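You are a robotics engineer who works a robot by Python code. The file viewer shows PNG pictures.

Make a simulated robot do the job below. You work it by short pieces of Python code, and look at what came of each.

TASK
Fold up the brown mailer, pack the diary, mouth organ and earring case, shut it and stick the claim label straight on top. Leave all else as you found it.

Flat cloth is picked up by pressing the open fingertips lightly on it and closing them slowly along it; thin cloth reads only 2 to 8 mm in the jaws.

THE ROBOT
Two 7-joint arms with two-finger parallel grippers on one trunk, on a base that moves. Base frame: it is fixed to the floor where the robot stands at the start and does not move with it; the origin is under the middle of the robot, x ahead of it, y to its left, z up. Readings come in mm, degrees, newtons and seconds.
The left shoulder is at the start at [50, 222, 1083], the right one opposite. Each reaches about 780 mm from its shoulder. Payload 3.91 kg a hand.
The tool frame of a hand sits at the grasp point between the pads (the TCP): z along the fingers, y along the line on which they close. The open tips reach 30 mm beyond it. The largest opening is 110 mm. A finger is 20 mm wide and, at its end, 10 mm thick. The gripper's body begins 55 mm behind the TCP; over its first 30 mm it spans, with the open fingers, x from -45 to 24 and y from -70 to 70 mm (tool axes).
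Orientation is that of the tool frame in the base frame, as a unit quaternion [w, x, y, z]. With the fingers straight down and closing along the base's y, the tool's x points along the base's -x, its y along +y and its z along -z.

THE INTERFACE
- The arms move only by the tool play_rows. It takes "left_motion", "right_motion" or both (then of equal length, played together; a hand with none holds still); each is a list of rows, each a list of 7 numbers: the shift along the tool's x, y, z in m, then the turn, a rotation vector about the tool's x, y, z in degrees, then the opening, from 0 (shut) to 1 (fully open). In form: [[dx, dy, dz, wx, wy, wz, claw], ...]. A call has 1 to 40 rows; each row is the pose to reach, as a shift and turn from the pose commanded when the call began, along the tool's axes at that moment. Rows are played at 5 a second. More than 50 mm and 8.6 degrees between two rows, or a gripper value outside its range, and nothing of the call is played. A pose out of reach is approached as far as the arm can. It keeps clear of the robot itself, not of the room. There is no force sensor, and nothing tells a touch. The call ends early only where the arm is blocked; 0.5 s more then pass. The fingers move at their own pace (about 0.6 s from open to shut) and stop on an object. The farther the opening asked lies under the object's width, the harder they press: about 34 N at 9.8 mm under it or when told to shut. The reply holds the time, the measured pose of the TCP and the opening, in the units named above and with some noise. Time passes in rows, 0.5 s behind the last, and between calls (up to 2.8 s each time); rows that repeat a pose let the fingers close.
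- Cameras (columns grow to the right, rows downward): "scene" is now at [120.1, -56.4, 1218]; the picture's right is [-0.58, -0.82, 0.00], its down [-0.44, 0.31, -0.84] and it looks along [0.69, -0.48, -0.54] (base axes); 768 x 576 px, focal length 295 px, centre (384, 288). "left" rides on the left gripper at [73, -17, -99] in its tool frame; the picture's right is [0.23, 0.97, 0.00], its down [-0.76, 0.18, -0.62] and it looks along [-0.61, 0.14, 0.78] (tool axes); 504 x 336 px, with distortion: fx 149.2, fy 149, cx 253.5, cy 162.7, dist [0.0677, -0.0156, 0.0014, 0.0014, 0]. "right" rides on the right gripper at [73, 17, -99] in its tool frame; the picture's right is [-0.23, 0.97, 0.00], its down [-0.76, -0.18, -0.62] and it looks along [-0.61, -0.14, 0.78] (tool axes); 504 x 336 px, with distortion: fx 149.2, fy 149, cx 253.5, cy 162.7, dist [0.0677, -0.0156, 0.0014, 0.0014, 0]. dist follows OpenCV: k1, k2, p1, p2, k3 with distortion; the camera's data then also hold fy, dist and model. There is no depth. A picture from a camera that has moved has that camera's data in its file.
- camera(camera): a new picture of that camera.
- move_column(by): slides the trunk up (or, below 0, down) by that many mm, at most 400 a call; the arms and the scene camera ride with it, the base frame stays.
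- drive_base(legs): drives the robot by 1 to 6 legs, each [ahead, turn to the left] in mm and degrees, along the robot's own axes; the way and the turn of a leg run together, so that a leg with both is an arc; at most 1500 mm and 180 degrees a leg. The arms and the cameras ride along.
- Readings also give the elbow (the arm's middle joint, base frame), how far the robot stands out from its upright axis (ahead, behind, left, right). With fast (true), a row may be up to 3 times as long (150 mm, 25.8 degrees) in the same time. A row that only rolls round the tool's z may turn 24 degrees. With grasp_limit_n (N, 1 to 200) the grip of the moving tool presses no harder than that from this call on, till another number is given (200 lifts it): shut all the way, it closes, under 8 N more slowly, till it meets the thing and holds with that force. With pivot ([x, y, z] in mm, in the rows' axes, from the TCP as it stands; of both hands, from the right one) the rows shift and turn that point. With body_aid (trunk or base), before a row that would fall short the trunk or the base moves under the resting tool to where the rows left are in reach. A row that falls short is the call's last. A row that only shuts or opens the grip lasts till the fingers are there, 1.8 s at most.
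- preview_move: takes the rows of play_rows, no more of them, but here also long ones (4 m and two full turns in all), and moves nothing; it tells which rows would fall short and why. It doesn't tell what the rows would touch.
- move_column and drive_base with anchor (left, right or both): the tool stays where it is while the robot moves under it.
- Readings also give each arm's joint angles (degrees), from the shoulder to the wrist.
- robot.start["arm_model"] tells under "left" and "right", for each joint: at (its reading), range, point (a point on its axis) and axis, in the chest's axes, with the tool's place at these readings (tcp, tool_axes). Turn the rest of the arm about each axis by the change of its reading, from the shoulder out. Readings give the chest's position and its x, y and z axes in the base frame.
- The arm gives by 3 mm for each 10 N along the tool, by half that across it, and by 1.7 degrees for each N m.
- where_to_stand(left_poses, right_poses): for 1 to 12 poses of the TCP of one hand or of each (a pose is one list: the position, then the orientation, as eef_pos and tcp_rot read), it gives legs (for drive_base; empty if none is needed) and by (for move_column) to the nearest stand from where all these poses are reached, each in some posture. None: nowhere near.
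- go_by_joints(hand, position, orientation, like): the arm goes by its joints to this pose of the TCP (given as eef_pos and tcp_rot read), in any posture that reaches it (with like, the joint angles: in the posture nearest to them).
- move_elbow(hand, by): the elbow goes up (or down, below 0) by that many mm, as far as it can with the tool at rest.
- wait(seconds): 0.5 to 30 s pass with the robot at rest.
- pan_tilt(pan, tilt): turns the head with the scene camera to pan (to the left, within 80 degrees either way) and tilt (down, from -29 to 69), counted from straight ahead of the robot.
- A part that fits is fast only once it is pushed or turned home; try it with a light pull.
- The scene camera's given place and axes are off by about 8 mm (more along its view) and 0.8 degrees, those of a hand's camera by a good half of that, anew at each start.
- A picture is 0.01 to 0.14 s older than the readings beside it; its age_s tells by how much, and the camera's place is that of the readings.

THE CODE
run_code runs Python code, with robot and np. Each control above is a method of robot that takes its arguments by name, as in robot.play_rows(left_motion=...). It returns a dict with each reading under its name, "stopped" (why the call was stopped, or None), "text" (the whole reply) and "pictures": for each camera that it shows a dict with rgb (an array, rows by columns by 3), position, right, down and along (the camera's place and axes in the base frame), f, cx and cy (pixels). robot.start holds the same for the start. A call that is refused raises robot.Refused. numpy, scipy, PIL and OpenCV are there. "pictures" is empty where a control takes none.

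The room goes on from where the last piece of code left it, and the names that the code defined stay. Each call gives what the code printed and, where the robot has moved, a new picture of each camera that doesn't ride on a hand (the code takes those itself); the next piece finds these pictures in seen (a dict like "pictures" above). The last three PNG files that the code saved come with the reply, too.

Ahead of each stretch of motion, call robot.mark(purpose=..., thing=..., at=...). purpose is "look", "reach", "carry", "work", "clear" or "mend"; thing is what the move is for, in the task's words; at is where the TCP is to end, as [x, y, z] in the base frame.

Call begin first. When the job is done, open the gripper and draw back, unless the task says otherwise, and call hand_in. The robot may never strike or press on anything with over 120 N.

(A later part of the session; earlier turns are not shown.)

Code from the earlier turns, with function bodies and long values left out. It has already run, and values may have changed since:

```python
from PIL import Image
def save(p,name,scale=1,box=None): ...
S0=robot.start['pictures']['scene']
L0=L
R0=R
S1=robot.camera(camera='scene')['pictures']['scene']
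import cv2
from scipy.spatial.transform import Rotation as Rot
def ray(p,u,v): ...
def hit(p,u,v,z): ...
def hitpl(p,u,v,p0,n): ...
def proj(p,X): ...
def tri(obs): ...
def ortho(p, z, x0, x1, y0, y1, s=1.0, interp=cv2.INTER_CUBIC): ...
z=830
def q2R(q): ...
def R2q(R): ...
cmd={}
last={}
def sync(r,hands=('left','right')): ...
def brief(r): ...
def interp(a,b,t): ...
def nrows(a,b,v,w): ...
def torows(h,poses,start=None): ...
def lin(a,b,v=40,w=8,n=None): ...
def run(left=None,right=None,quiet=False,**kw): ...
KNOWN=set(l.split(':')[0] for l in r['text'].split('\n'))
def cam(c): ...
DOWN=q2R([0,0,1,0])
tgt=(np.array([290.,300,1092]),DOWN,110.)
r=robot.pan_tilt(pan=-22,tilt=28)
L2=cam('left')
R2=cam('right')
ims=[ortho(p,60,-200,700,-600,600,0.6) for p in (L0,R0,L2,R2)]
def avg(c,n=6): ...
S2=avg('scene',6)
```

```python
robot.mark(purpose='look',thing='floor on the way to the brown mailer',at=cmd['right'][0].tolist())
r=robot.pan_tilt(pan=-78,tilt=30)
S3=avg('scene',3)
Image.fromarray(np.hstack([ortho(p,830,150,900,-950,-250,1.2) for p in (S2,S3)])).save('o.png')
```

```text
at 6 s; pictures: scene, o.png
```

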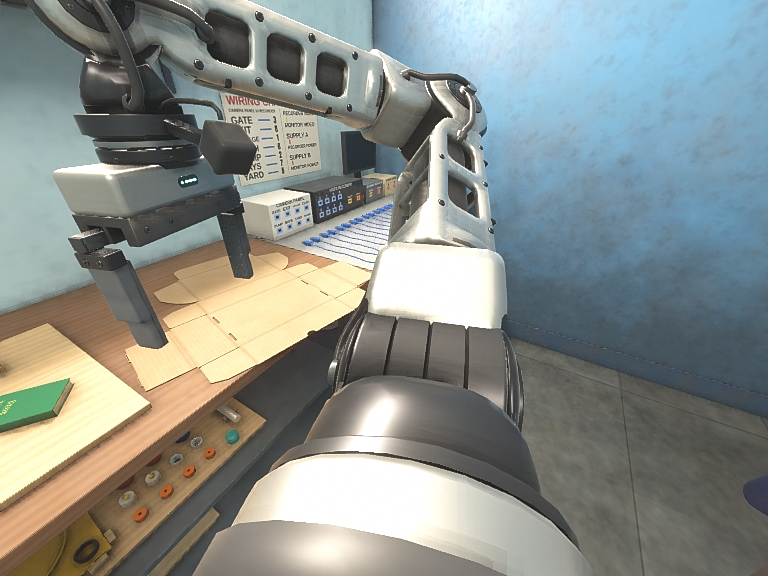

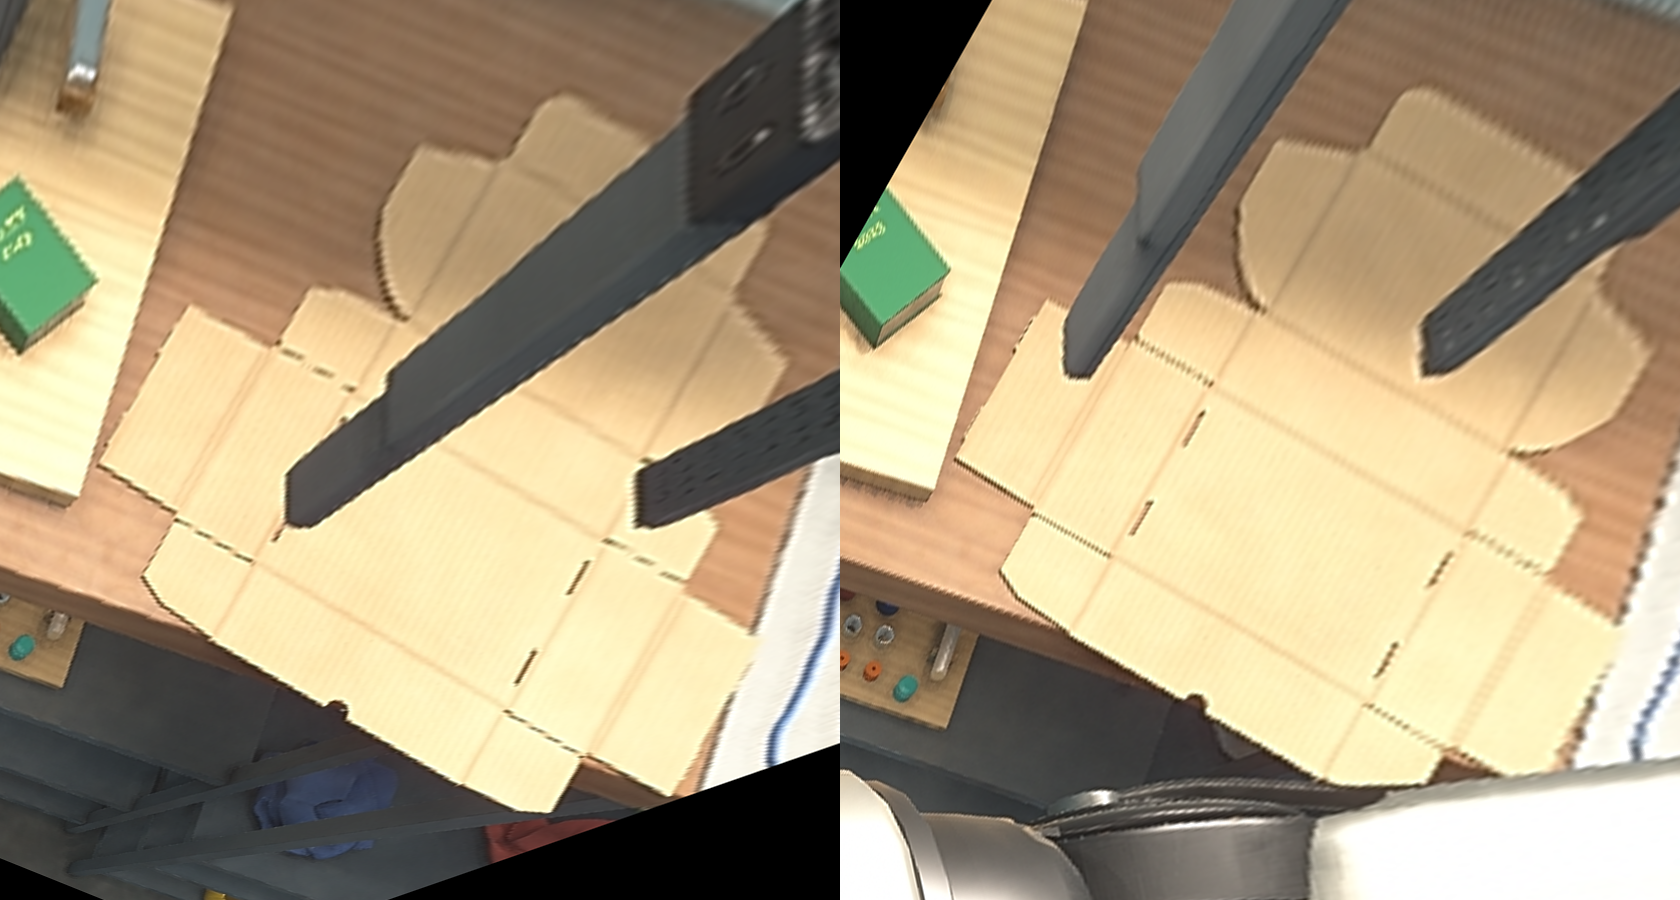

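```python
print('stool',hit(S3,745,490,450),hit(S3,745,490,650),'wall',hit(S3,620,372,0))
def o2w(px,py,x1,y1,s): return np.array([x1-py/s,y1-px/s])
c=[o2w(a-840,b,900,-250,1.2) for a,b in((1112,553),(1369,705),(1467,532),(1211,381))]
C=np.mean(c,0); d=(c[0]-c[1])+(c[3]-c[2]); hd=np.degrees(np.arctan2(d[1],d[0]))-90
print(C,hd,np.linalg.norm(c[0]-c[1]),np.linalg.norm(c[1]-c[2]))
stand=C-480*np.array([np.cos(np.radians(hd)),np.sin(np.radians(hd))])
d=stand-np.array([-0.5,3.4]); a=np.degrees(np.arctan2(d[1],d[0]))
legs=[[0,float(a+0.2)],[float(np.linalg.norm(d)),0],[0,float(hd-a)]]
print(stand,legs)
```

```text
stool [-709.  -638.8  450. ] [-510.  -498.8  650. ] wall [ -973.7 -1526.7     0. ]
[ 447.7 -624.8] -30.56793706386408 248.82083022841064 165.69089360077157
[  34.4 -380.7] [[0, -84.60574086319569], [385.6667794957327, 0], [0, 54.237803799331616]]
at 6 s; pictures: none, as the robot has not moved
```

```python
robot.mark(purpose='reach',thing='brown mailer',at=[116.,-776.,1092.])
r=robot.drive_base(legs=legs)
print(r['text']); 
r=robot.pan_tilt(pan=0,tilt=52)
sync(r)
S4=avg('scene',5);L4=avg('left',4);R4=avg('right',4)
save(S4,'s.png',3,(130,90,640,400))
Image.fromarray(np.vstack([L4['rgb'],R4['rgb']])).resize((1008,1344),Image.LANCZOS).save('h.png')
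```

```text
time_s: 14.9
left_eef_pos: [438.3, -267.9, 1091.6]
left_tcp_rot: [0.0, 0.258, 0.966, 0.0]
left_opening: 109.8
left_joint angles: [128.8, 73.2, -89.3, 121.4, -58.6, 115.2, -124.6]
left_elbow: [403.8, -12.3, 1149.6]
right_eef_pos: [121.5, -777.2, 1092.0]
right_tcp_rot: [0.0, 0.259, 0.966, 0.0]
right_opening: 109.9
right_joint angles: [0.1, 113.2, 34.5, 124.9, -50.6, 101.7, -133.5]
right_elbow: [-150.1, -842.2, 1213.3]
trunk travel left (down, up): [-326.0, 157.0]
robot x, y, heading: [36.8, -382.5, -29.8]
stands out: [339.0, 293.0, 564.0, 564.0]
chest position: [36.5, -383.0, 1085.2]
chest axes: [[0.8666, -0.499, -0.0001], [0.499, 0.8666, 0.0003], [-0.0001, -0.0003, 1.0]]
head pan, tilt: [-78.0, 30.1]
at 17 s; pictures: scene, s.png, h.png
```

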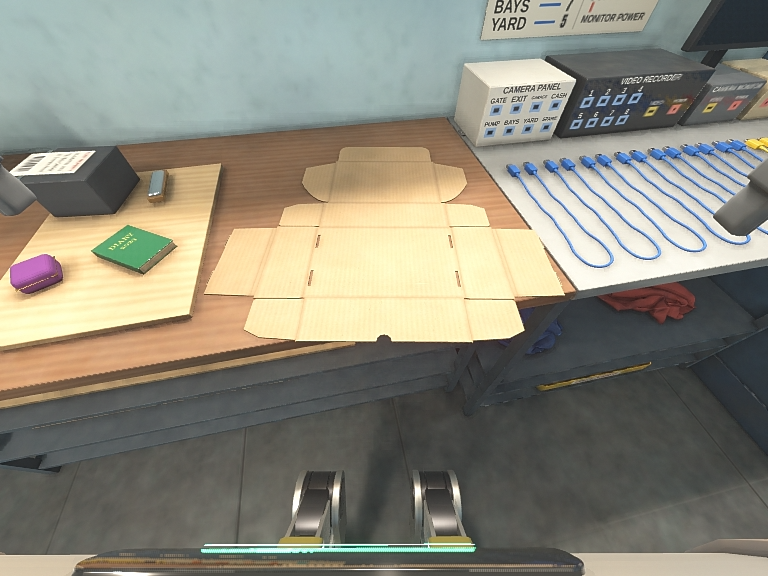

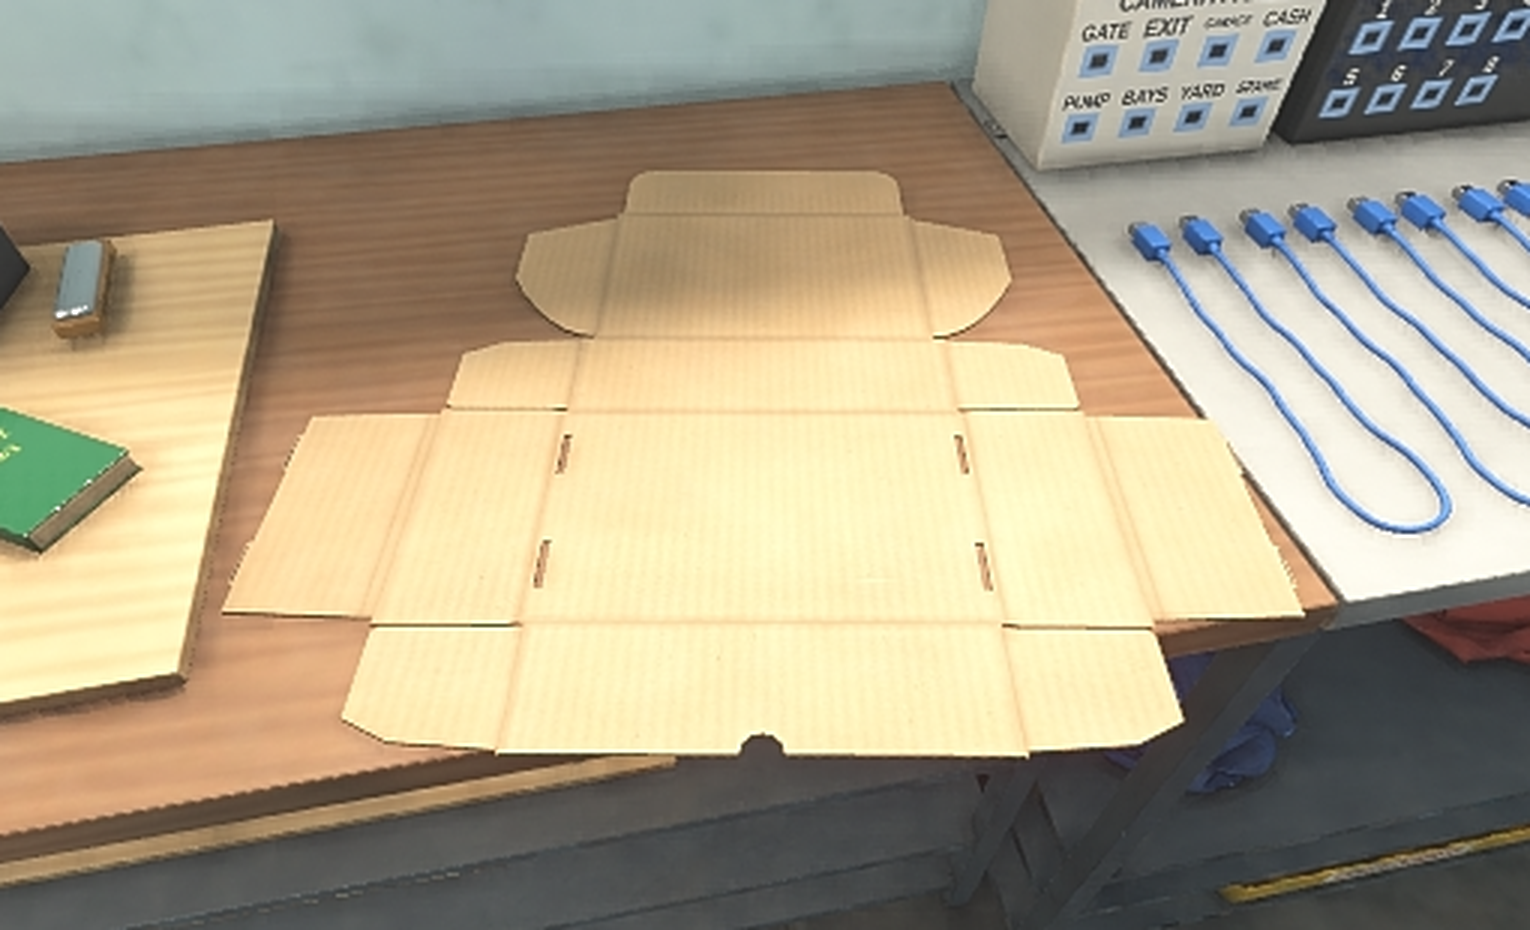

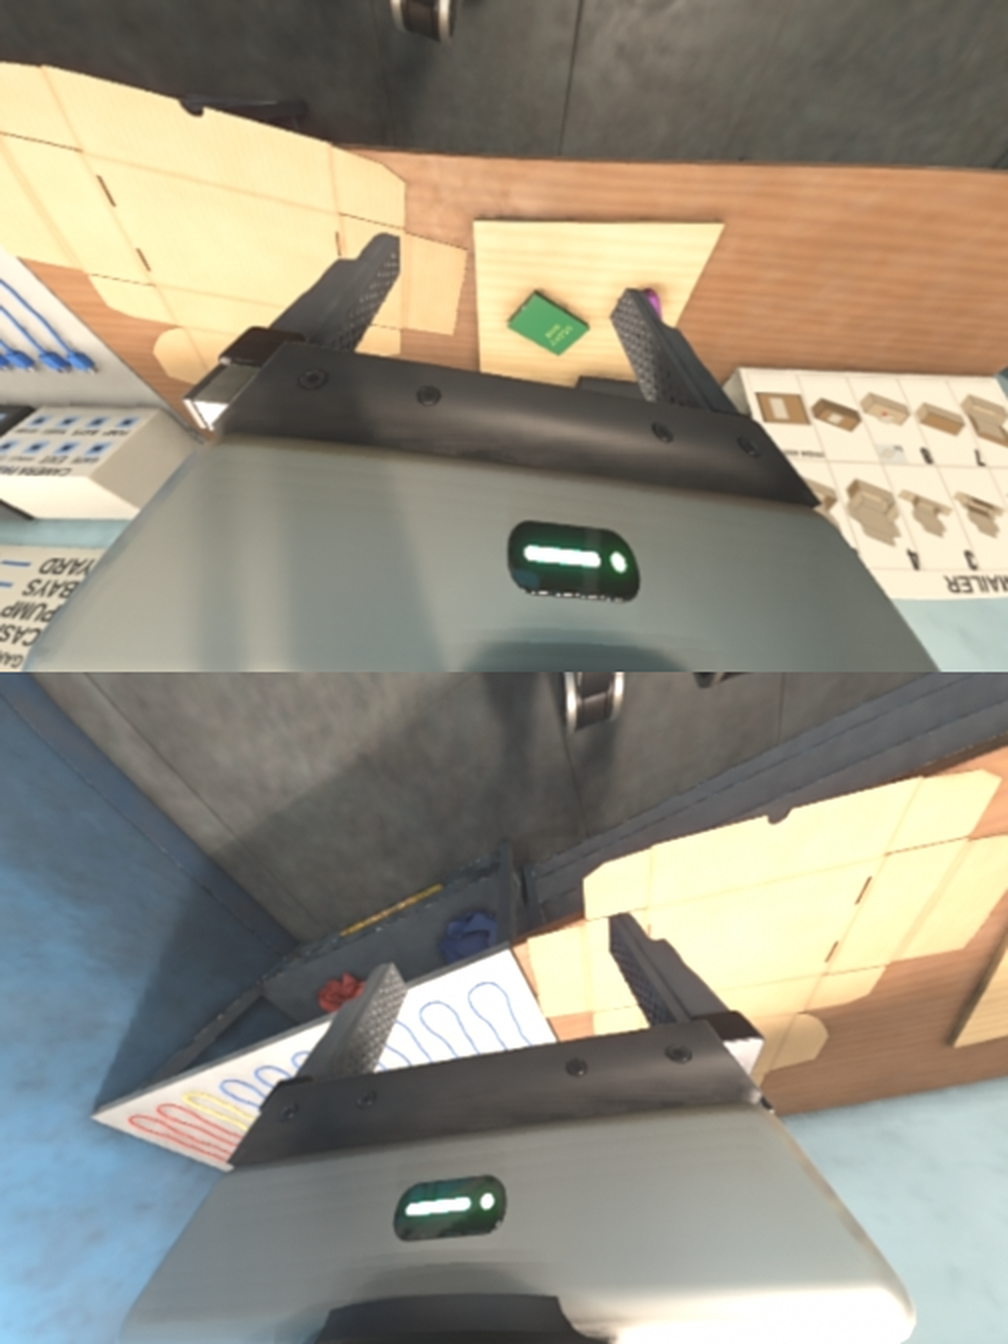

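```python
class Fr:
    def __init__(s,o,yaw): s.o=np.array(o,float); s.yaw=yaw; s.R=Rot.from_euler('z',yaw,degrees=True)
    def w(s,p): 
        p=np.asarray(p,float); return p@s.R.as_matrix().T+s.o
    def l(s,P): return (np.asarray(P,float)-s.o)@s.R.as_matrix()
B=Fr([447.7,-624.8,830],-30.5)
def orthoF(p,F,w,u0,u1,v0,v1,s=1.0,grid=0):
    us=u1-np.arange(int((u1-u0)*s))/s;vs=v1-np.arange(int((v1-v0)*s))/s
    U,V=np.meshgrid(us,vs,indexing='ij')
    P=F.w(np.stack([U,V,np.full_like(U,w)],-1))
    uv=proj(p,P).astype(np.float32)
    im=cv2.remap(p['rgb'],uv[...,0]-PO,uv[...,1]-PO,cv2.INTER_CUBIC)
    if grid:
        im=im.copy()
        for u in np.arange(np.ceil(u0/grid)*grid,u1,grid):
            y=int(round((u1-u)*s)); cv2.line(im,(0,y),(12,y),(255,0,0),1); cv2.putText(im,str(int(u)),(14,y+4),0,0.4,(255,0,0),1)
            for v in np.arange(np.ceil(v0/grid)*grid,v1,grid):
                cv2.drawMarker(im,(int(round((v1-v)*s)),y),(0,0,255),cv2.MARKER_CROSS,5,1)
        for v in np.arange(np.ceil(v0/grid)*grid,v1,grid):
            x=int(round((v1-v)*s)); cv2.line(im,(x,0),(x,12),(255,0,0),1); cv2.putText(im,str(int(v)),(x-12,24),0,0.4,(255,0,0),1)
    return im
PO=0.0
Image.fromarray(orthoF(S4,B,0,-200,430,-330,330,2.2,50)).save('o.png')
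ims=[orthoF(p,B,0,-200,430,-330,330,0.8,100) for p in (S0,S1,S2,S3,L0,R0,L2,L4,R4)]
Image.fromarray(np.vstack([np.hstack(ims[i:i+3]) for i in (0,3,6)])).save('o2.png')
```

```text
at 17 s; pictures: o.png, o2.png
```

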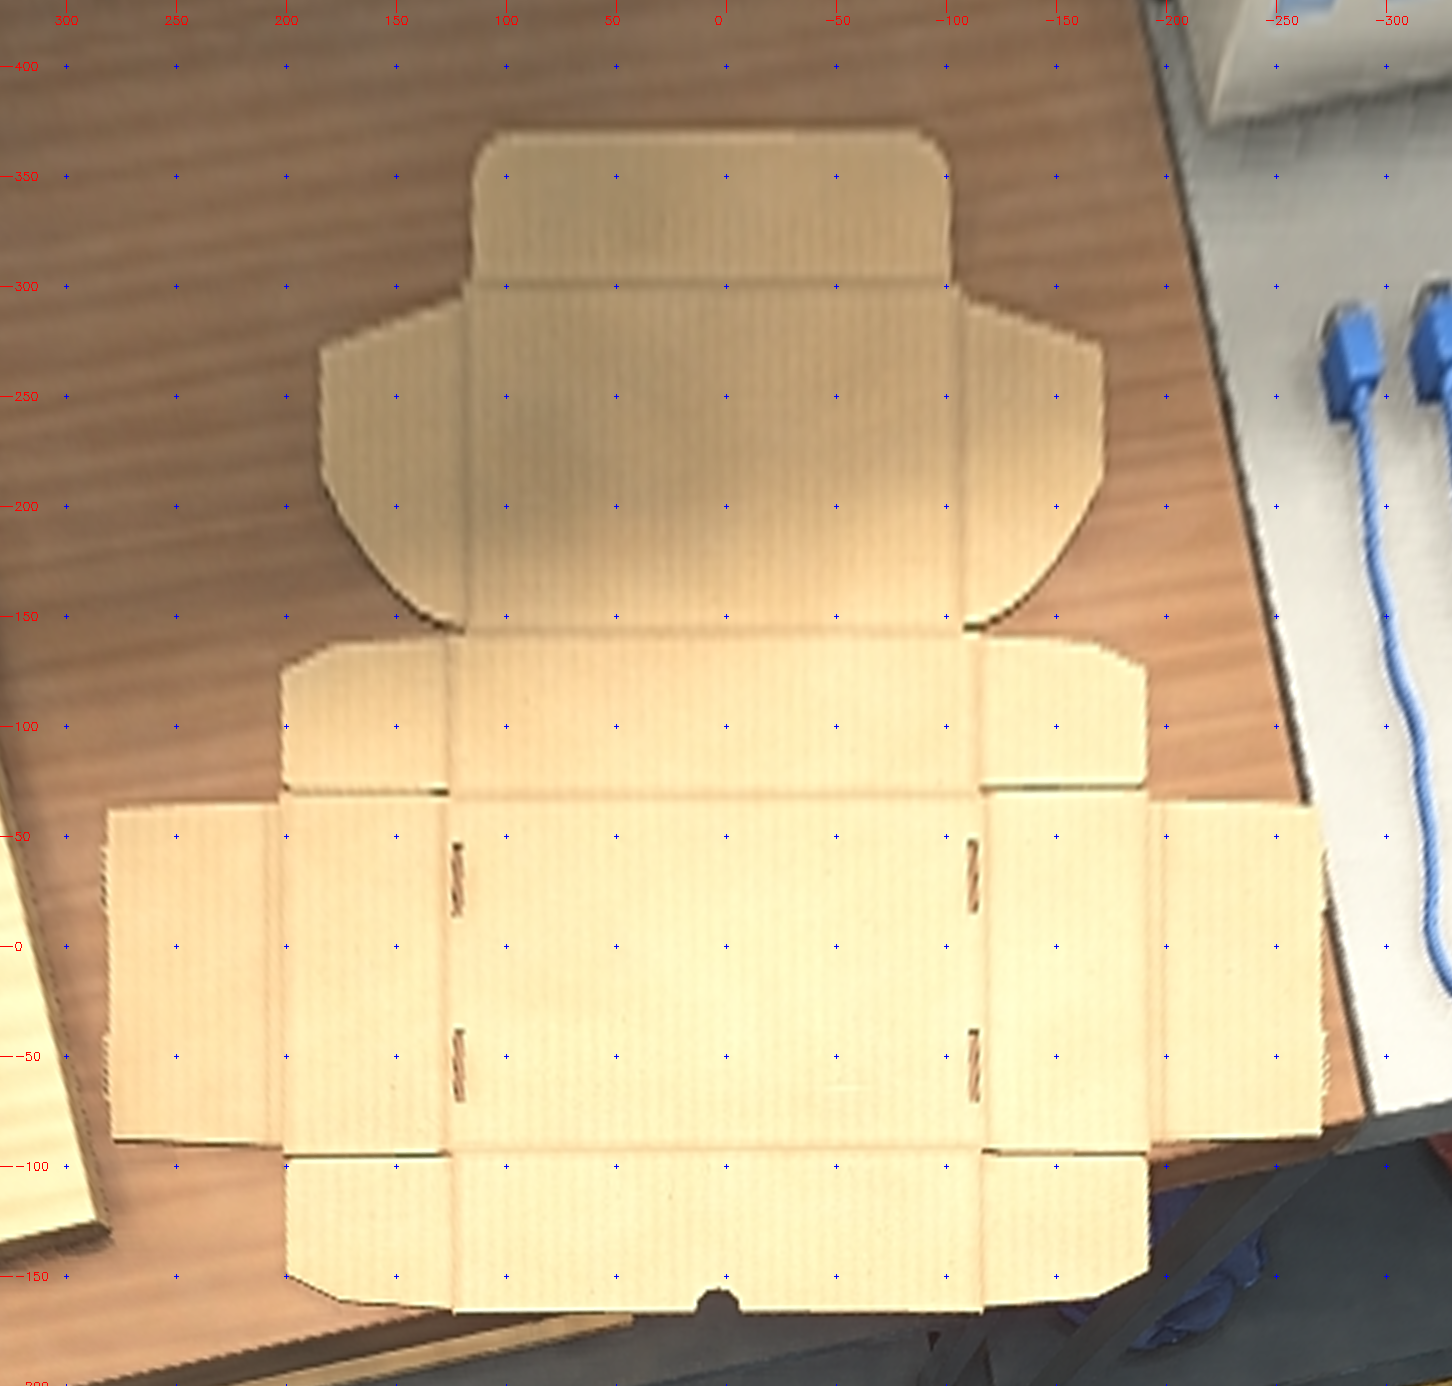

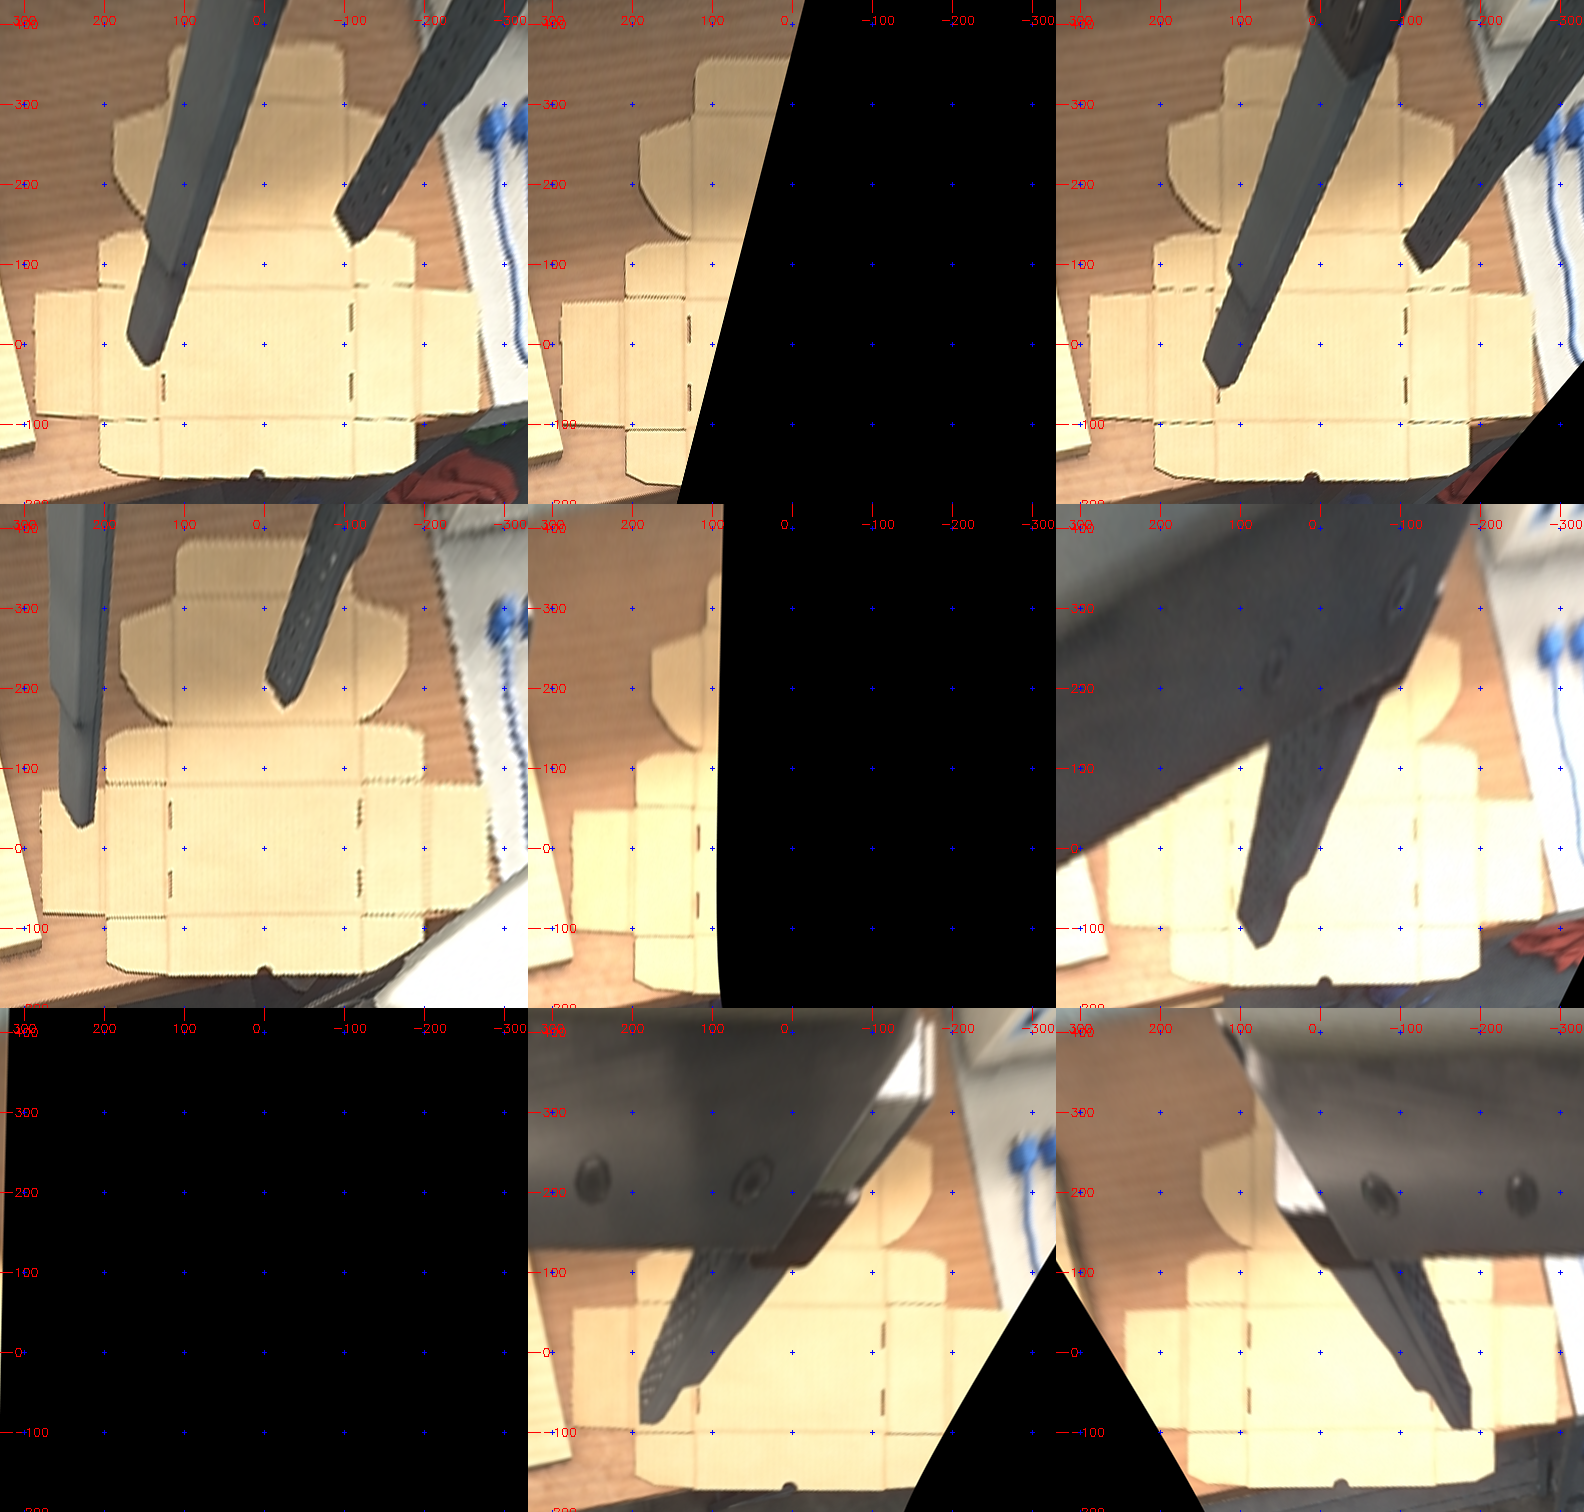

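```python
from scipy.optimize import least_squares
views={'S0':S0,'S1':S1,'S2':S2,'S3':S3,'S4':S4,'L0':L0,'L2':L2,'L4':L4,'R0':R0,'R4':R4}
def patch(p,X,F,half,s):
    l=F.l(X); im=orthoF(p,F,l[2],l[0]-half,l[0]+half,l[1]-half,l[1]+half,s)
    return im
def feat_img(im):
    g=im[...,2].astype(np.float32)*0.6+im[...,1].astype(np.float32)*0.4
    return cv2.GaussianBlur(g,(0,0),3.0)-cv2.GaussianBlur(g,(0,0),14)
def match(pref,Xref,p,Xg,half=22,search=12,s=2):
    a=feat_img(patch(pref,Xref,B,half+15,s))[15*s:-15*s,15*s:-15*s]
    im=patch(p,Xg,B,half+search+15,s)
    b=feat_img(im)[15*s:-15*s,15*s:-15*s]
    m=cv2.matchTemplate(b,a,cv2.TM_CCOEFF_NORMED)
    i,j=np.unravel_index(m.argmax(),m.shape)
    if i in(0,m.shape[0]-1) or j in(0,m.shape[1]-1): return None,0
    di=0.5*(m[i-1,j]-m[i+1,j])/(m[i-1,j]-2*m[i,j]+m[i+1,j]); dj=0.5*(m[i,j-1]-m[i,j+1])/(m[i,j-1]-2*m[i,j]+m[i,j+1])
    off=np.array([-(i+di-search*s)/s,-(j+dj-search*s)/s,0])
    return proj(p,B.w(B.l(Xg)+off)),m[i,j]
feats={'sBL':(30,122),'sFL':(-54,121.5),'sBR':(32,-112),'sFR':(-54,-112.5),'notch':(-157,4),
 'eFL':(-152,195),'eFR':(-150,-188),'eBL':(128,197),'eBR':(128,-187),'iFL':(-87,278),'iBL':(62,280),'iFR':(-85,-270),'iBR':(65,-265),
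 'nFL':(-93,201),'nBL':(68,202),'nBR':(69,-192),'nFR':(-92,-193),'lBL':(142,130),'lBR':(143,-120),'fL':(271,184),'fR':(271,-171),'tL':(365,108),'tR':(365,-95),'cL':(298,116),'cR':(298,-103),
 'bFR':(-126,283)}
FX={k:B.w([*v,0]) for k,v in feats.items()}
for k,(u,v,w) in {'bBR':(221.5,164,10),'dia':(122,240,25),'dia2':(141,265,25),'plug':(514,170,15),'plug2':(530,167,15),'loop':(598,265,8),'tab':(576,292,0),'org':(156,196,28)}.items():
    FX[k]=hit(S4,u,v,830+w)
goff={'S0':(2,3),'S1':(-12,7),'S2':(-2,6),'S3':(13,-5),'L0':(-17,-4),'L2':(-15,0),'L4':(-9,-3),'R0':(-8,-12),'R4':(-8,-32)}
obs=[]
for k,X in FX.items():
    obs.append((k,'S4',proj(S4,X),1.0)); line=k+': '
    for n,o in goff.items():
        Xg=B.w(B.l(X)+[*o,0]); uv=proj(views[n],Xg)
        H,W=views[n]['rgb'].shape[:2]
        if not(8<uv[0]<W-8 and 8<uv[1]<H-8): continue
        uv,sc=match(S4,X,views[n],Xg)
        if sc>0.8:
            obs.append((k,n,uv,sc)); line+=f"{n}({sc:.2f},{(B.l(hit(views[n],*uv,X[2]))-B.l(X))[:2]}) "
    print(line)
```

```text
sBL: S1(0.96,[-11.8   6.7]) S3(0.95,[10.6 -4.3]) R4(0.93,[ -9.9 -33.1]) 
sFL: S0(0.92,[0.2 4.6]) S3(0.95,[ 9.2 -4.1]) R4(0.97,[ -6.4 -32.6]) 
sBR: S0(0.96,[1.8 3.9]) S2(0.96,[-2.7  5.6]) S3(0.92,[12.7 -6.5]) L4(0.92,[-10.8  -1.3]) R0(0.89,[-9.3 -6.3]) 
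sFR: S0(0.96,[0.7 4.4]) S2(0.96,[-3.7  6.2]) S3(0.95,[10.4 -6. ]) L4(0.95,[-9.2 -0.2]) R0(0.91,[-5.3 -6.9]) 
notch: S0(0.99,[-0.5  5. ]) S2(0.99,[-4.3  6.6]) S3(0.98,[ 8.  -4.1]) L4(0.99,[-6.2 -0.3]) R0(0.97,[-4.6 -9.5]) R4(0.99,[ -2.1 -29.7]) 
eFL: S0(0.92,[-1.   4.7]) S1(0.92,[-12.5   6.5]) S2(0.92,[-4.   6.2]) S3(0.92,[ 7.1 -3.6]) L0(0.92,[-14.2  -3.6]) L4(0.90,[-3.9 -3.6]) R0(0.83,[ -4.5 -12.4]) 
eFR: S0(0.97,[-0.1  4. ]) S2(0.97,[-4.  6.]) R0(0.98,[-2.  -7.1]) R4(0.98,[ -1.5 -25.5]) 
eBL: S0(0.96,[2.3 4.8]) S1(0.98,[-11.6   6.4]) S2(0.96,[-1.2  5.9]) S3(0.82,[10.7 -4. ]) L0(0.94,[-18.9  -7.4]) R4(0.90,[-13.7 -35.8]) 
eBR: S0(0.92,[3.1 2.8]) S3(0.89,[15. -8.]) L4(0.93,[-12.1  -1.3]) R0(0.89,[-8.4 -5.4]) 
iFL: S3(0.82,[ 7.1 -8.9]) L4(0.85,[ -5.2 -10.6]) R0(0.82,[ -9.1 -21. ]) 
iBL: S0(0.93,[1.9 5.1]) S1(0.96,[-11.1   6.3]) S2(0.91,[-1.6  6.5]) L0(0.87,[-16.4  -8.3]) L4(0.91,[-7.8 -7.5]) R4(0.91,[-10.8 -38. ]) 
iFR: S0(0.84,[-0.1  5. ]) R0(0.88,[-2.9 -3.5]) R4(0.90,[ -2.7 -24.7]) 
iBR: S0(0.90,[1.6 6.8]) S2(0.95,[-2.4  8.6]) S3(0.83,[14.3 -6.1]) R4(0.94,[ -6.9 -24.9]) 
nFL: S0(0.94,[0.2 5.5]) S1(0.95,[-11.7   6.7]) S2(0.92,[-3.2  6.6]) S3(0.95,[ 8.  -3.3]) L0(0.90,[-14.7  -4.3]) R0(0.80,[ -8.  -12.9]) R4(0.81,[ -4.7 -35.4]) 
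nBL: S0(0.93,[2.4 4.8]) S1(0.95,[-11.4   6.3]) S2(0.89,[-1.9  6.2]) L0(0.87,[-17.8  -6.9]) L4(0.89,[-8.4 -7.3]) R4(0.90,[-11.1 -35.6]) 
nBR: S0(0.91,[2.2 3. ]) S2(0.93,[-2.6  4.9]) S3(0.85,[13.5 -7.8]) L4(0.90,[-11.8  -0.8]) 
nFR: S0(0.91,[0.1 3.6]) S2(0.95,[-3.7  5.6]) S3(0.86,[10.6 -7.7]) R0(0.88,[-3.5 -7.2]) R4(0.89,[ -3.1 -25.8]) 
lBL: S1(0.96,[-11.9   7.8]) S2(0.88,[-2.   6.1]) S3(0.92,[11.1 -3.7]) L0(0.87,[-20.5  -4.8]) R4(0.91,[-14.  -33.7]) 
lBR: S3(0.90,[14.  -6.8]) L4(0.88,[-12.9  -2.7]) 
fL: S0(0.93,[4.2 4. ]) S1(0.97,[-11.9   6.2]) S2(0.94,[-0.5  5.7]) S3(0.85,[12.2 -4.5]) L0(0.92,[-24.4  -8.7]) 
fR: S2(0.80,[-0.5  4.7]) S3(0.81,[16.5 -8.5]) L4(0.83,[-15.9  -3.2]) R0(0.81,[-16.1  -3.4]) 
tL: S1(0.95,[-12.5   6.1]) S2(0.91,[0.6 4.9]) S3(0.93,[13.9 -5.1]) 
tR: S0(0.84,[5.6 2.2]) 
cL: S1(0.95,[-12.6   6.4]) S2(0.93,[-1.   5.3]) S3(0.95,[12.8 -4.8]) 
cR: S0(0.89,[4.2 3. ]) S2(0.87,[-0.7  4.9]) 
bFR: S0(0.92,[ 4.  -0.4]) S1(0.93,[-7.5 -0. ]) S2(0.93,[0.3 0.4]) S3(0.93,[11.6 -7.7]) L0(0.88,[-11.2 -13.3]) L4(0.93,[ -5.9 -10.7]) R0(0.91,[ -7.2 -21. ]) 
bBR: S0(0.90,[2.9 6.7]) S1(0.95,[-11.3   7.8]) S2(0.90,[-1.9  7.4]) S3(0.96,[ 8.6 -2.4]) 
dia: S1(0.87,[-11.2   9. ]) 
dia2: L4(0.86,[0.3 5.7]) 
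plug: 
plug2: 
loop: S0(0.91,[-3.1  9.2]) R4(0.90,[ -1.  -27.9]) 
tab: R0(0.83,[-3.2 -2.7]) R4(0.89,[ -2.4 -25.4]) 
org:
at 17 s; pictures: none, as the robot has not moved
```

```python
sift=cv2.SIFT_create(contrastThreshold=0.02)
KP={}
def kp(n):
    if n not in KP:
        g=cv2.cvtColor(views[n]['rgb'],cv2.COLOR_RGB2GRAY)
        k,d=sift.detectAndCompute(g,None); KP[n]=(np.array([x.pt for x in k])-0.25,d)
    return KP[n]
pairs=[]
names=list(views)
for i,a in enumerate(names):
    for b in names[i+1:]:
        if a[0]==b[0] and a[0]!='S': continue
        ka,da=kp(a);kb,db=kp(b); c=0
        for m,n in cv2.BFMatcher().knnMatch(da,db,k=2):
            if m.distance<0.7*n.distance:
                ua,ub=ka[m.queryIdx],kb[m.trainIdx]
                X,res=tri([(views[a],*ua),(views[b],*ub)])
                e=np.linalg.norm(proj(views[a],X)-ua)+np.linalg.norm(proj(views[b],X)-ub)
                if e<18 and np.linalg.norm(X-views[a]['position'])>400: pairs.append((a,ua,b,ub)); c+=1
        if c: print(a,b,c,end='; ')
def corr(p,x):
    # x: 3 shift mm, 3 rot deg in camera axes (right,down,along)
    M=np.stack([p['right'],p['down'],p['along']],1).astype(float)
    U,_,Vt=np.linalg.svd(M); M=U@Vt
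    q=dict(p); q['position']=np.array(p['position'])+M@x[:3]
    M2=M@Rot.from_rotvec(np.radians(x[3:6])).as_matrix()
    q['right'],q['down'],q['along']=M2.T
    return q
def ncoord(p,uv):
    o,d=ray(p,*uv); M=np.stack([p['right'],p['down'],p['along']],1); v=np.linalg.solve(M,d); return v/np.linalg.norm(v)
PN=[(a,ncoord(views[a],ua),b,ncoord(views[b],ub)) for a,ua,b,ub in pairs]
flat=['sBL','sFL','sBR','sFR','nFL','nBL','nBR','nFR']
ob=[o for o in obs if sum(1 for q in obs if q[0]==o[0])>=3 and not(o[0]=='iFL') and o[0] not in('bFR','dia','dia2')]
fk=sorted(set(o[0] for o in ob))
def unpack(x):
    mt={'S':x[:6],'L':x[6:12],'R':x[12:18]}; z=x[18]
    P={k:x[19+3*i:22+3*i] for i,k in enumerate(fk)}
    off=19+3*len(fk)
    V={n:corr(views[n],mt[n[0]]+x[off+6*i:off+6*i+6]) for i,n in enumerate(names)}
    return mt,z,P,V,x[off:]
def resid(x):
    mt,z,P,V,pv=unpack(x); r=[]
    for k,n,uv,sc in ob:
        e=(proj(V[n],P[k])-uv)/0.35; r+=list(e/np.sqrt(np.sqrt(1+e@e/4)))
    Ms={n:np.stack([V[n]['right'],V[n]['down'],V[n]['along']],1) for n in V}
    for a,na,b,nb in PN:
        da=Ms[a]@na;db=Ms[b]@nb;t=V[b]['position']-V[a]['position']
        n1=np.cross(t,da);n2=np.cross(t,db)
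        e=(n1@db)/np.sqrt(n1@n1+n2@n2)*295/0.5; r.append(e/np.sqrt(np.sqrt(1+e*e/2)))
    for k in flat: r.append((P[k][2]-z)/0.7)
    r+=list(mt['S']/[5,5,8,.6,.6,.6]); r+=list(mt['L']/[3,3,4,.35,.35,.35]); r+=list(mt['R']/[3,3,4,.35,.35,.35])
    r+=list(pv/np.tile([.4,.4,.4,.05,.05,.05],len(names)))
    return np.array(r)
x0=np.concatenate([np.zeros(18),[830],*[FX[k] for k in fk],np.zeros(6*len(names))])
sol=least_squares(resid,x0,max_nfev=30)
mt,z,P,V,pv=unpack(sol.x)
cov=np.linalg.inv(sol.jac.T@sol.jac); sd=np.sqrt(np.diag(cov))
np.set_printoptions(precision=2)
print('\n',mt,z,sd[:19],sol.cost,len(sol.fun))
for i,k in enumerate(fk): print(k,B.l(P[k]),'dz',round(P[k][2]-z,1),sd[21+3*i].round(1))
print(pv.reshape(-1,6))
```

```text
S0 S1 31; S0 S2 89; S0 S3 29; S0 S4 20; S0 L0 4; S0 L2 5; S0 L4 14; S0 R0 18; S0 R4 4; S1 S2 51; S1 S3 16; S1 L0 7; S1 L2 11; S1 L4 4; S1 R0 3; S2 S3 11; S2 S4 9; S2 L0 10; S2 L2 8; S2 L4 17; S2 R0 6; S2 R4 1; S3 S4 18; S3 L0 2; S3 L2 4; S3 L4 4; S3 R0 5; S3 R4 3; S4 L0 5; S4 L2 1; S4 L4 11; S4 R0 30; S4 R4 4; L0 R0 4; L2 R0 1; L2 R4 1; L4 R0 54; 
 {'S': array([13.  ,  2.01, -0.47, -0.34,  0.08, -0.14]), 'L': array([-3.13,  2.47, -1.91,  0.24,  0.37, -0.57]), 'R': array([ 2.59, -1.29, -7.32, -0.33,  0.11,  0.23])} 821.0619394172882 [0.7  1.36 1.01 0.07 0.08 0.06 0.96 1.49 1.32 0.1  0.08 0.08 0.99 1.45 1.24 0.1  0.08 0.07 1.57] 602.5812757310342 873
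bBR [274.35 364.04  -1.15] dz 7.8 1.9
cL [302.89 104.38  -9.24] dz -0.3 2.0
cR [ 304.51 -117.63   -9.26] dz -0.3 2.4
eBL [131.25 186.62  -8.91] dz 0.0 1.7
eBR [ 133.83 -203.84   -9.12] dz -0.2 2.0
eFL [-152.12  184.47   -8.99] dz -0.0 1.5
eFR [-148.65 -205.93   -9.13] dz -0.2 1.7
fL [275.67 173.24  -9.46] dz -0.5 1.9
fR [ 277.   -186.67   -8.87] dz 0.1 2.2
iBL [ 64.45 270.83  -8.84] dz 0.1 1.6
iBR [  76.05 -286.27  -13.41] dz -4.5 1.9
iFR [ -80.32 -291.02  -11.72] dz -2.8 1.9
lBL [146.92 119.24  -9.84] dz -0.9 1.7
lBR [ 147.47 -135.07   -8.65] dz 0.3 2.1
loop [ -18.9  -369.88   -9.86] dz -0.9 2.1
nBL [ 70.71 191.68  -8.82] dz 0.1 1.6
nBR [  73.29 -208.92   -8.82] dz 0.1 1.7
nFL [-91.69 190.77  -9.25] dz -0.3 1.5
nFR [ -89.73 -211.1    -9.08] dz -0.1 1.6
notch [-156.15   -9.82   -9.68] dz -0.7 1.6
sBL [ 32.5  110.54  -8.8 ] dz 0.1 1.6
sBR [  35.52 -127.39   -8.9 ] dz 0.0 1.7
sFL [-52.6  109.88  -8.81] dz 0.1 1.6
sFR [ -51.54 -128.19   -9.02] dz -0.1 1.6
tL [369.74  96.25  -8.91] dz 0.0 2.0
tab [ -73.86 -313.14  -13.86] dz -4.9 2.0
[[ 0.12 -0.03 -0.02 -0.03  0.01 -0.  ]
 [ 0.    0.26  0.15 -0.01  0.01  0.01]
 [ 0.02  0.22  0.06 -0.    0.01  0.01]
 [-0.1  -0.29 -0.33 -0.02 -0.02 -0.01]
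 [ 0.05 -0.15  0.13  0.06 -0.02 -0.01]
 [ 0.3   0.    0.1   0.01  0.05 -0.02]
 [-0.04  0.07 -0.01 -0.02 -0.01  0.01]
 [-0.31 -0.03 -0.11  0.01 -0.03 -0.  ]
 [-0.02  0.01  0.   -0.01 -0.01  0.01]
 [ 0.07 -0.03 -0.07  0.    0.01 -0.01]]
at 17 s; pictures: none, as the robot has not moved
```

```python
MT={'scene':mt['S'].copy(),'left':mt['L'].copy(),'right':mt['R'].copy()}
RAW={}
def shot(c,n=3):
    p=avg(c,n); q=corr(p,MT[c]); q['raw']=p; q['cam']=c
    return q
B0=B
B=Fr(B0.w([-9.0,-8.8,-9]),-30.17)
print(B.o)
S4c=corr(S4,MT['scene'])
im=orthoF(S4c,B,0,-180,400,-310,310,2.4,50)
Image.fromarray(im).save('o.png')
import matplotlib
matplotlib.use('Agg')
import matplotlib.pyplot as plt
im=orthoF(S4c,B,0,-180,400,-310,310,4).astype(float)[...,1:].mean(-1)
fig,ax=plt.subplots(4,1,figsize=(16,11))
us=400-np.arange(im.shape[0])/4; vs=310-np.arange(im.shape[1])/4
ax[0].plot(us,im[:,(np.abs(vs)<90)&(np.abs(vs)>20)].mean(1)); 
ax[1].plot(vs,im[np.abs(us)<22].mean(0)); ax[1].plot(vs,im[np.abs(np.abs(us)-43)<10].mean(0))
ax[2].plot(vs,im[(us>-135)&(us<-95)].mean(0)); ax[2].plot(vs,im[(us>95)&(us<135)].mean(0))
ax[3].plot(vs,im[(us>235)&(us<280)].mean(0)); ax[3].plot(vs,im[(us>325)&(us<355)].mean(0))
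for a in ax: a.grid(which='both'); a.xaxis.set_major_locator(plt.MultipleLocator(20)); 
plt.tight_layout(); plt.savefig('p.png')
```

```text
[ 435.48 -627.81  821.  ]
Traceback (most recent call last):
  File "code13", line 13, in <module>
    import matplotlib
ModuleNotFoundError: No module named 'matplotlib'
at 17 s; pictures: o.png
```

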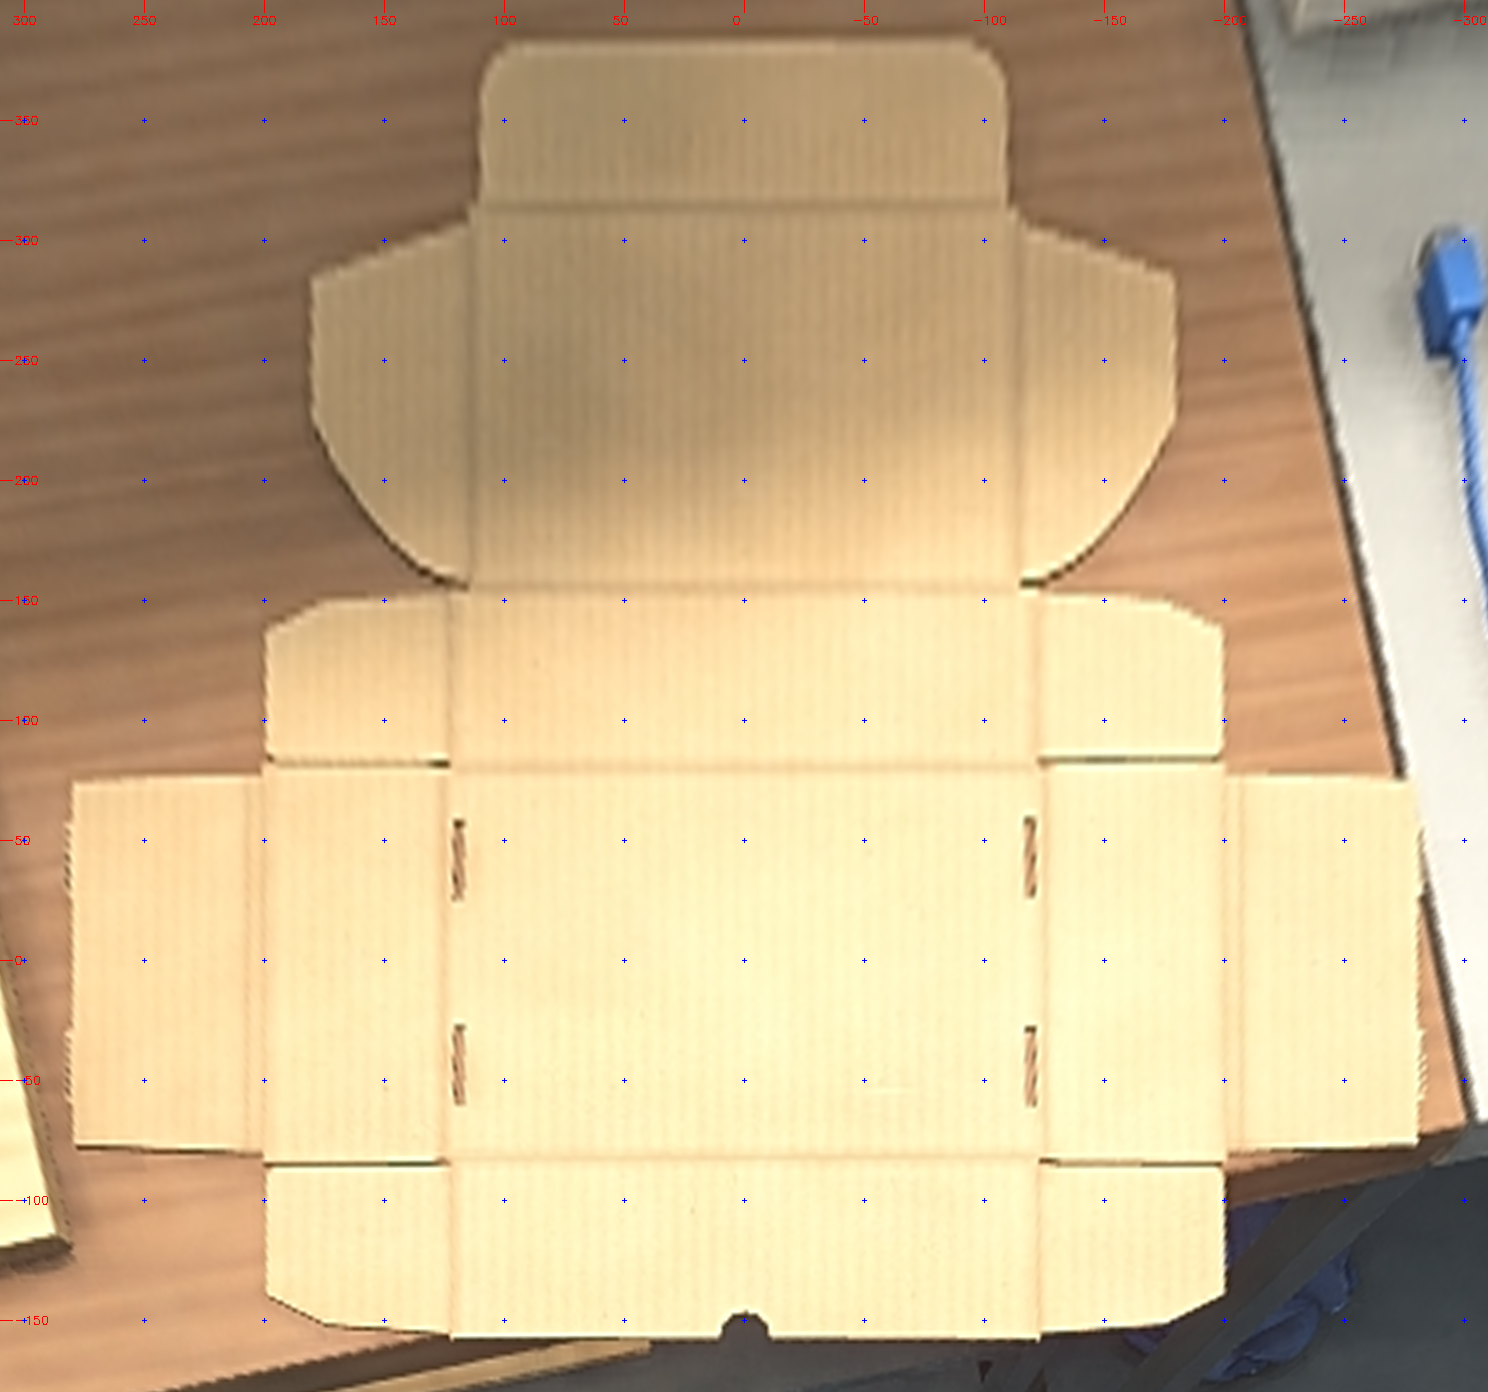

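```python
import itertools
def boxc(x0,x1,y0,y1,z0,z1): return np.array(list(itertools.product((x0,x1),(y0,y1),(z0,z1))),float)
BE=[(0,1),(2,3),(4,5),(6,7),(0,2),(1,3),(4,6),(5,7),(0,4),(1,5),(2,6),(3,7)]
def gboxes(h,g):
    a=g/2; s=-1 if h=='left' else 1
    bx={'tip+':(-10,10,a,a+10,5,30),'tip-':(-10,10,-a-10,-a,5,30),'fin+':(-10,10,a,a+15,-55,5),'fin-':(-10,10,-a-15,-a,-55,5),
        'body':(-45,24,-62,62,-122,-55),'fl':(-36,36,-36,36,-190,-122),'cam':(62,112,s*20-26,s*20+26,-140,-88)}
    return bx
def drawg(im,p,h,pose,sc=1,off=(0,0),col=(0,255,0)):
    P,R,g=pose
    for k,b in gboxes(h,g).items():
        uv=(proj(p,R.apply(boxc(*b))+P)-off+0.5)*sc-0.5
        for i,j in BE:
            if uv[i].min()>-900 and uv[j].min()>-900: cv2.line(im,tuple(np.round(uv[i]).astype(int)),tuple(np.round(uv[j]).astype(int)),col,1,cv2.LINE_AA)
def crop(p,box,sc): return np.array(Image.fromarray(p['rgb']).crop(box).resize((int((box[2]-box[0])*sc),int((box[3]-box[1])*sc)),Image.LANCZOS))
S1c=corr(S1,MT['scene']);S3c=corr(S3,MT['scene']);S0c=corr(S0,MT['scene'])
a=crop(S1c,(270,0,520,380),3); drawg(a,S1c,'left',(np.array([340.9,10.5,1106.7]),DOWN,110),3,(270,0))
b=crop(S3c,(30,0,280,380),3); drawg(b,S3c,'right',(np.array([270,-299.5,1092.4]),DOWN,110),3,(30,0))
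Image.fromarray(np.hstack([a,b])).save('g.png')
Lc=corr(L4,MT['left']);Rc=corr(R4,MT['right'])
a=crop(Lc,(60,80,440,260),4); drawg(a,Lc,'left',cmd['left'],4,(60,80))
b=crop(Rc,(60,80,440,260),4); drawg(b,Rc,'right',cmd['right'],4,(60,80))
Image.fromarray(np.vstack([a,b])).save('g2.png')
b=crop(S0c,(400,0,700,320),4); drawg(b,S0c,'right',(np.array([270,-299.5,1092.4]),DOWN,110),4,(400,0))
Image.fromarray(b).save('g3.png')
```

```text
at 17 s; pictures: g.png, g2.png, g3.png
```

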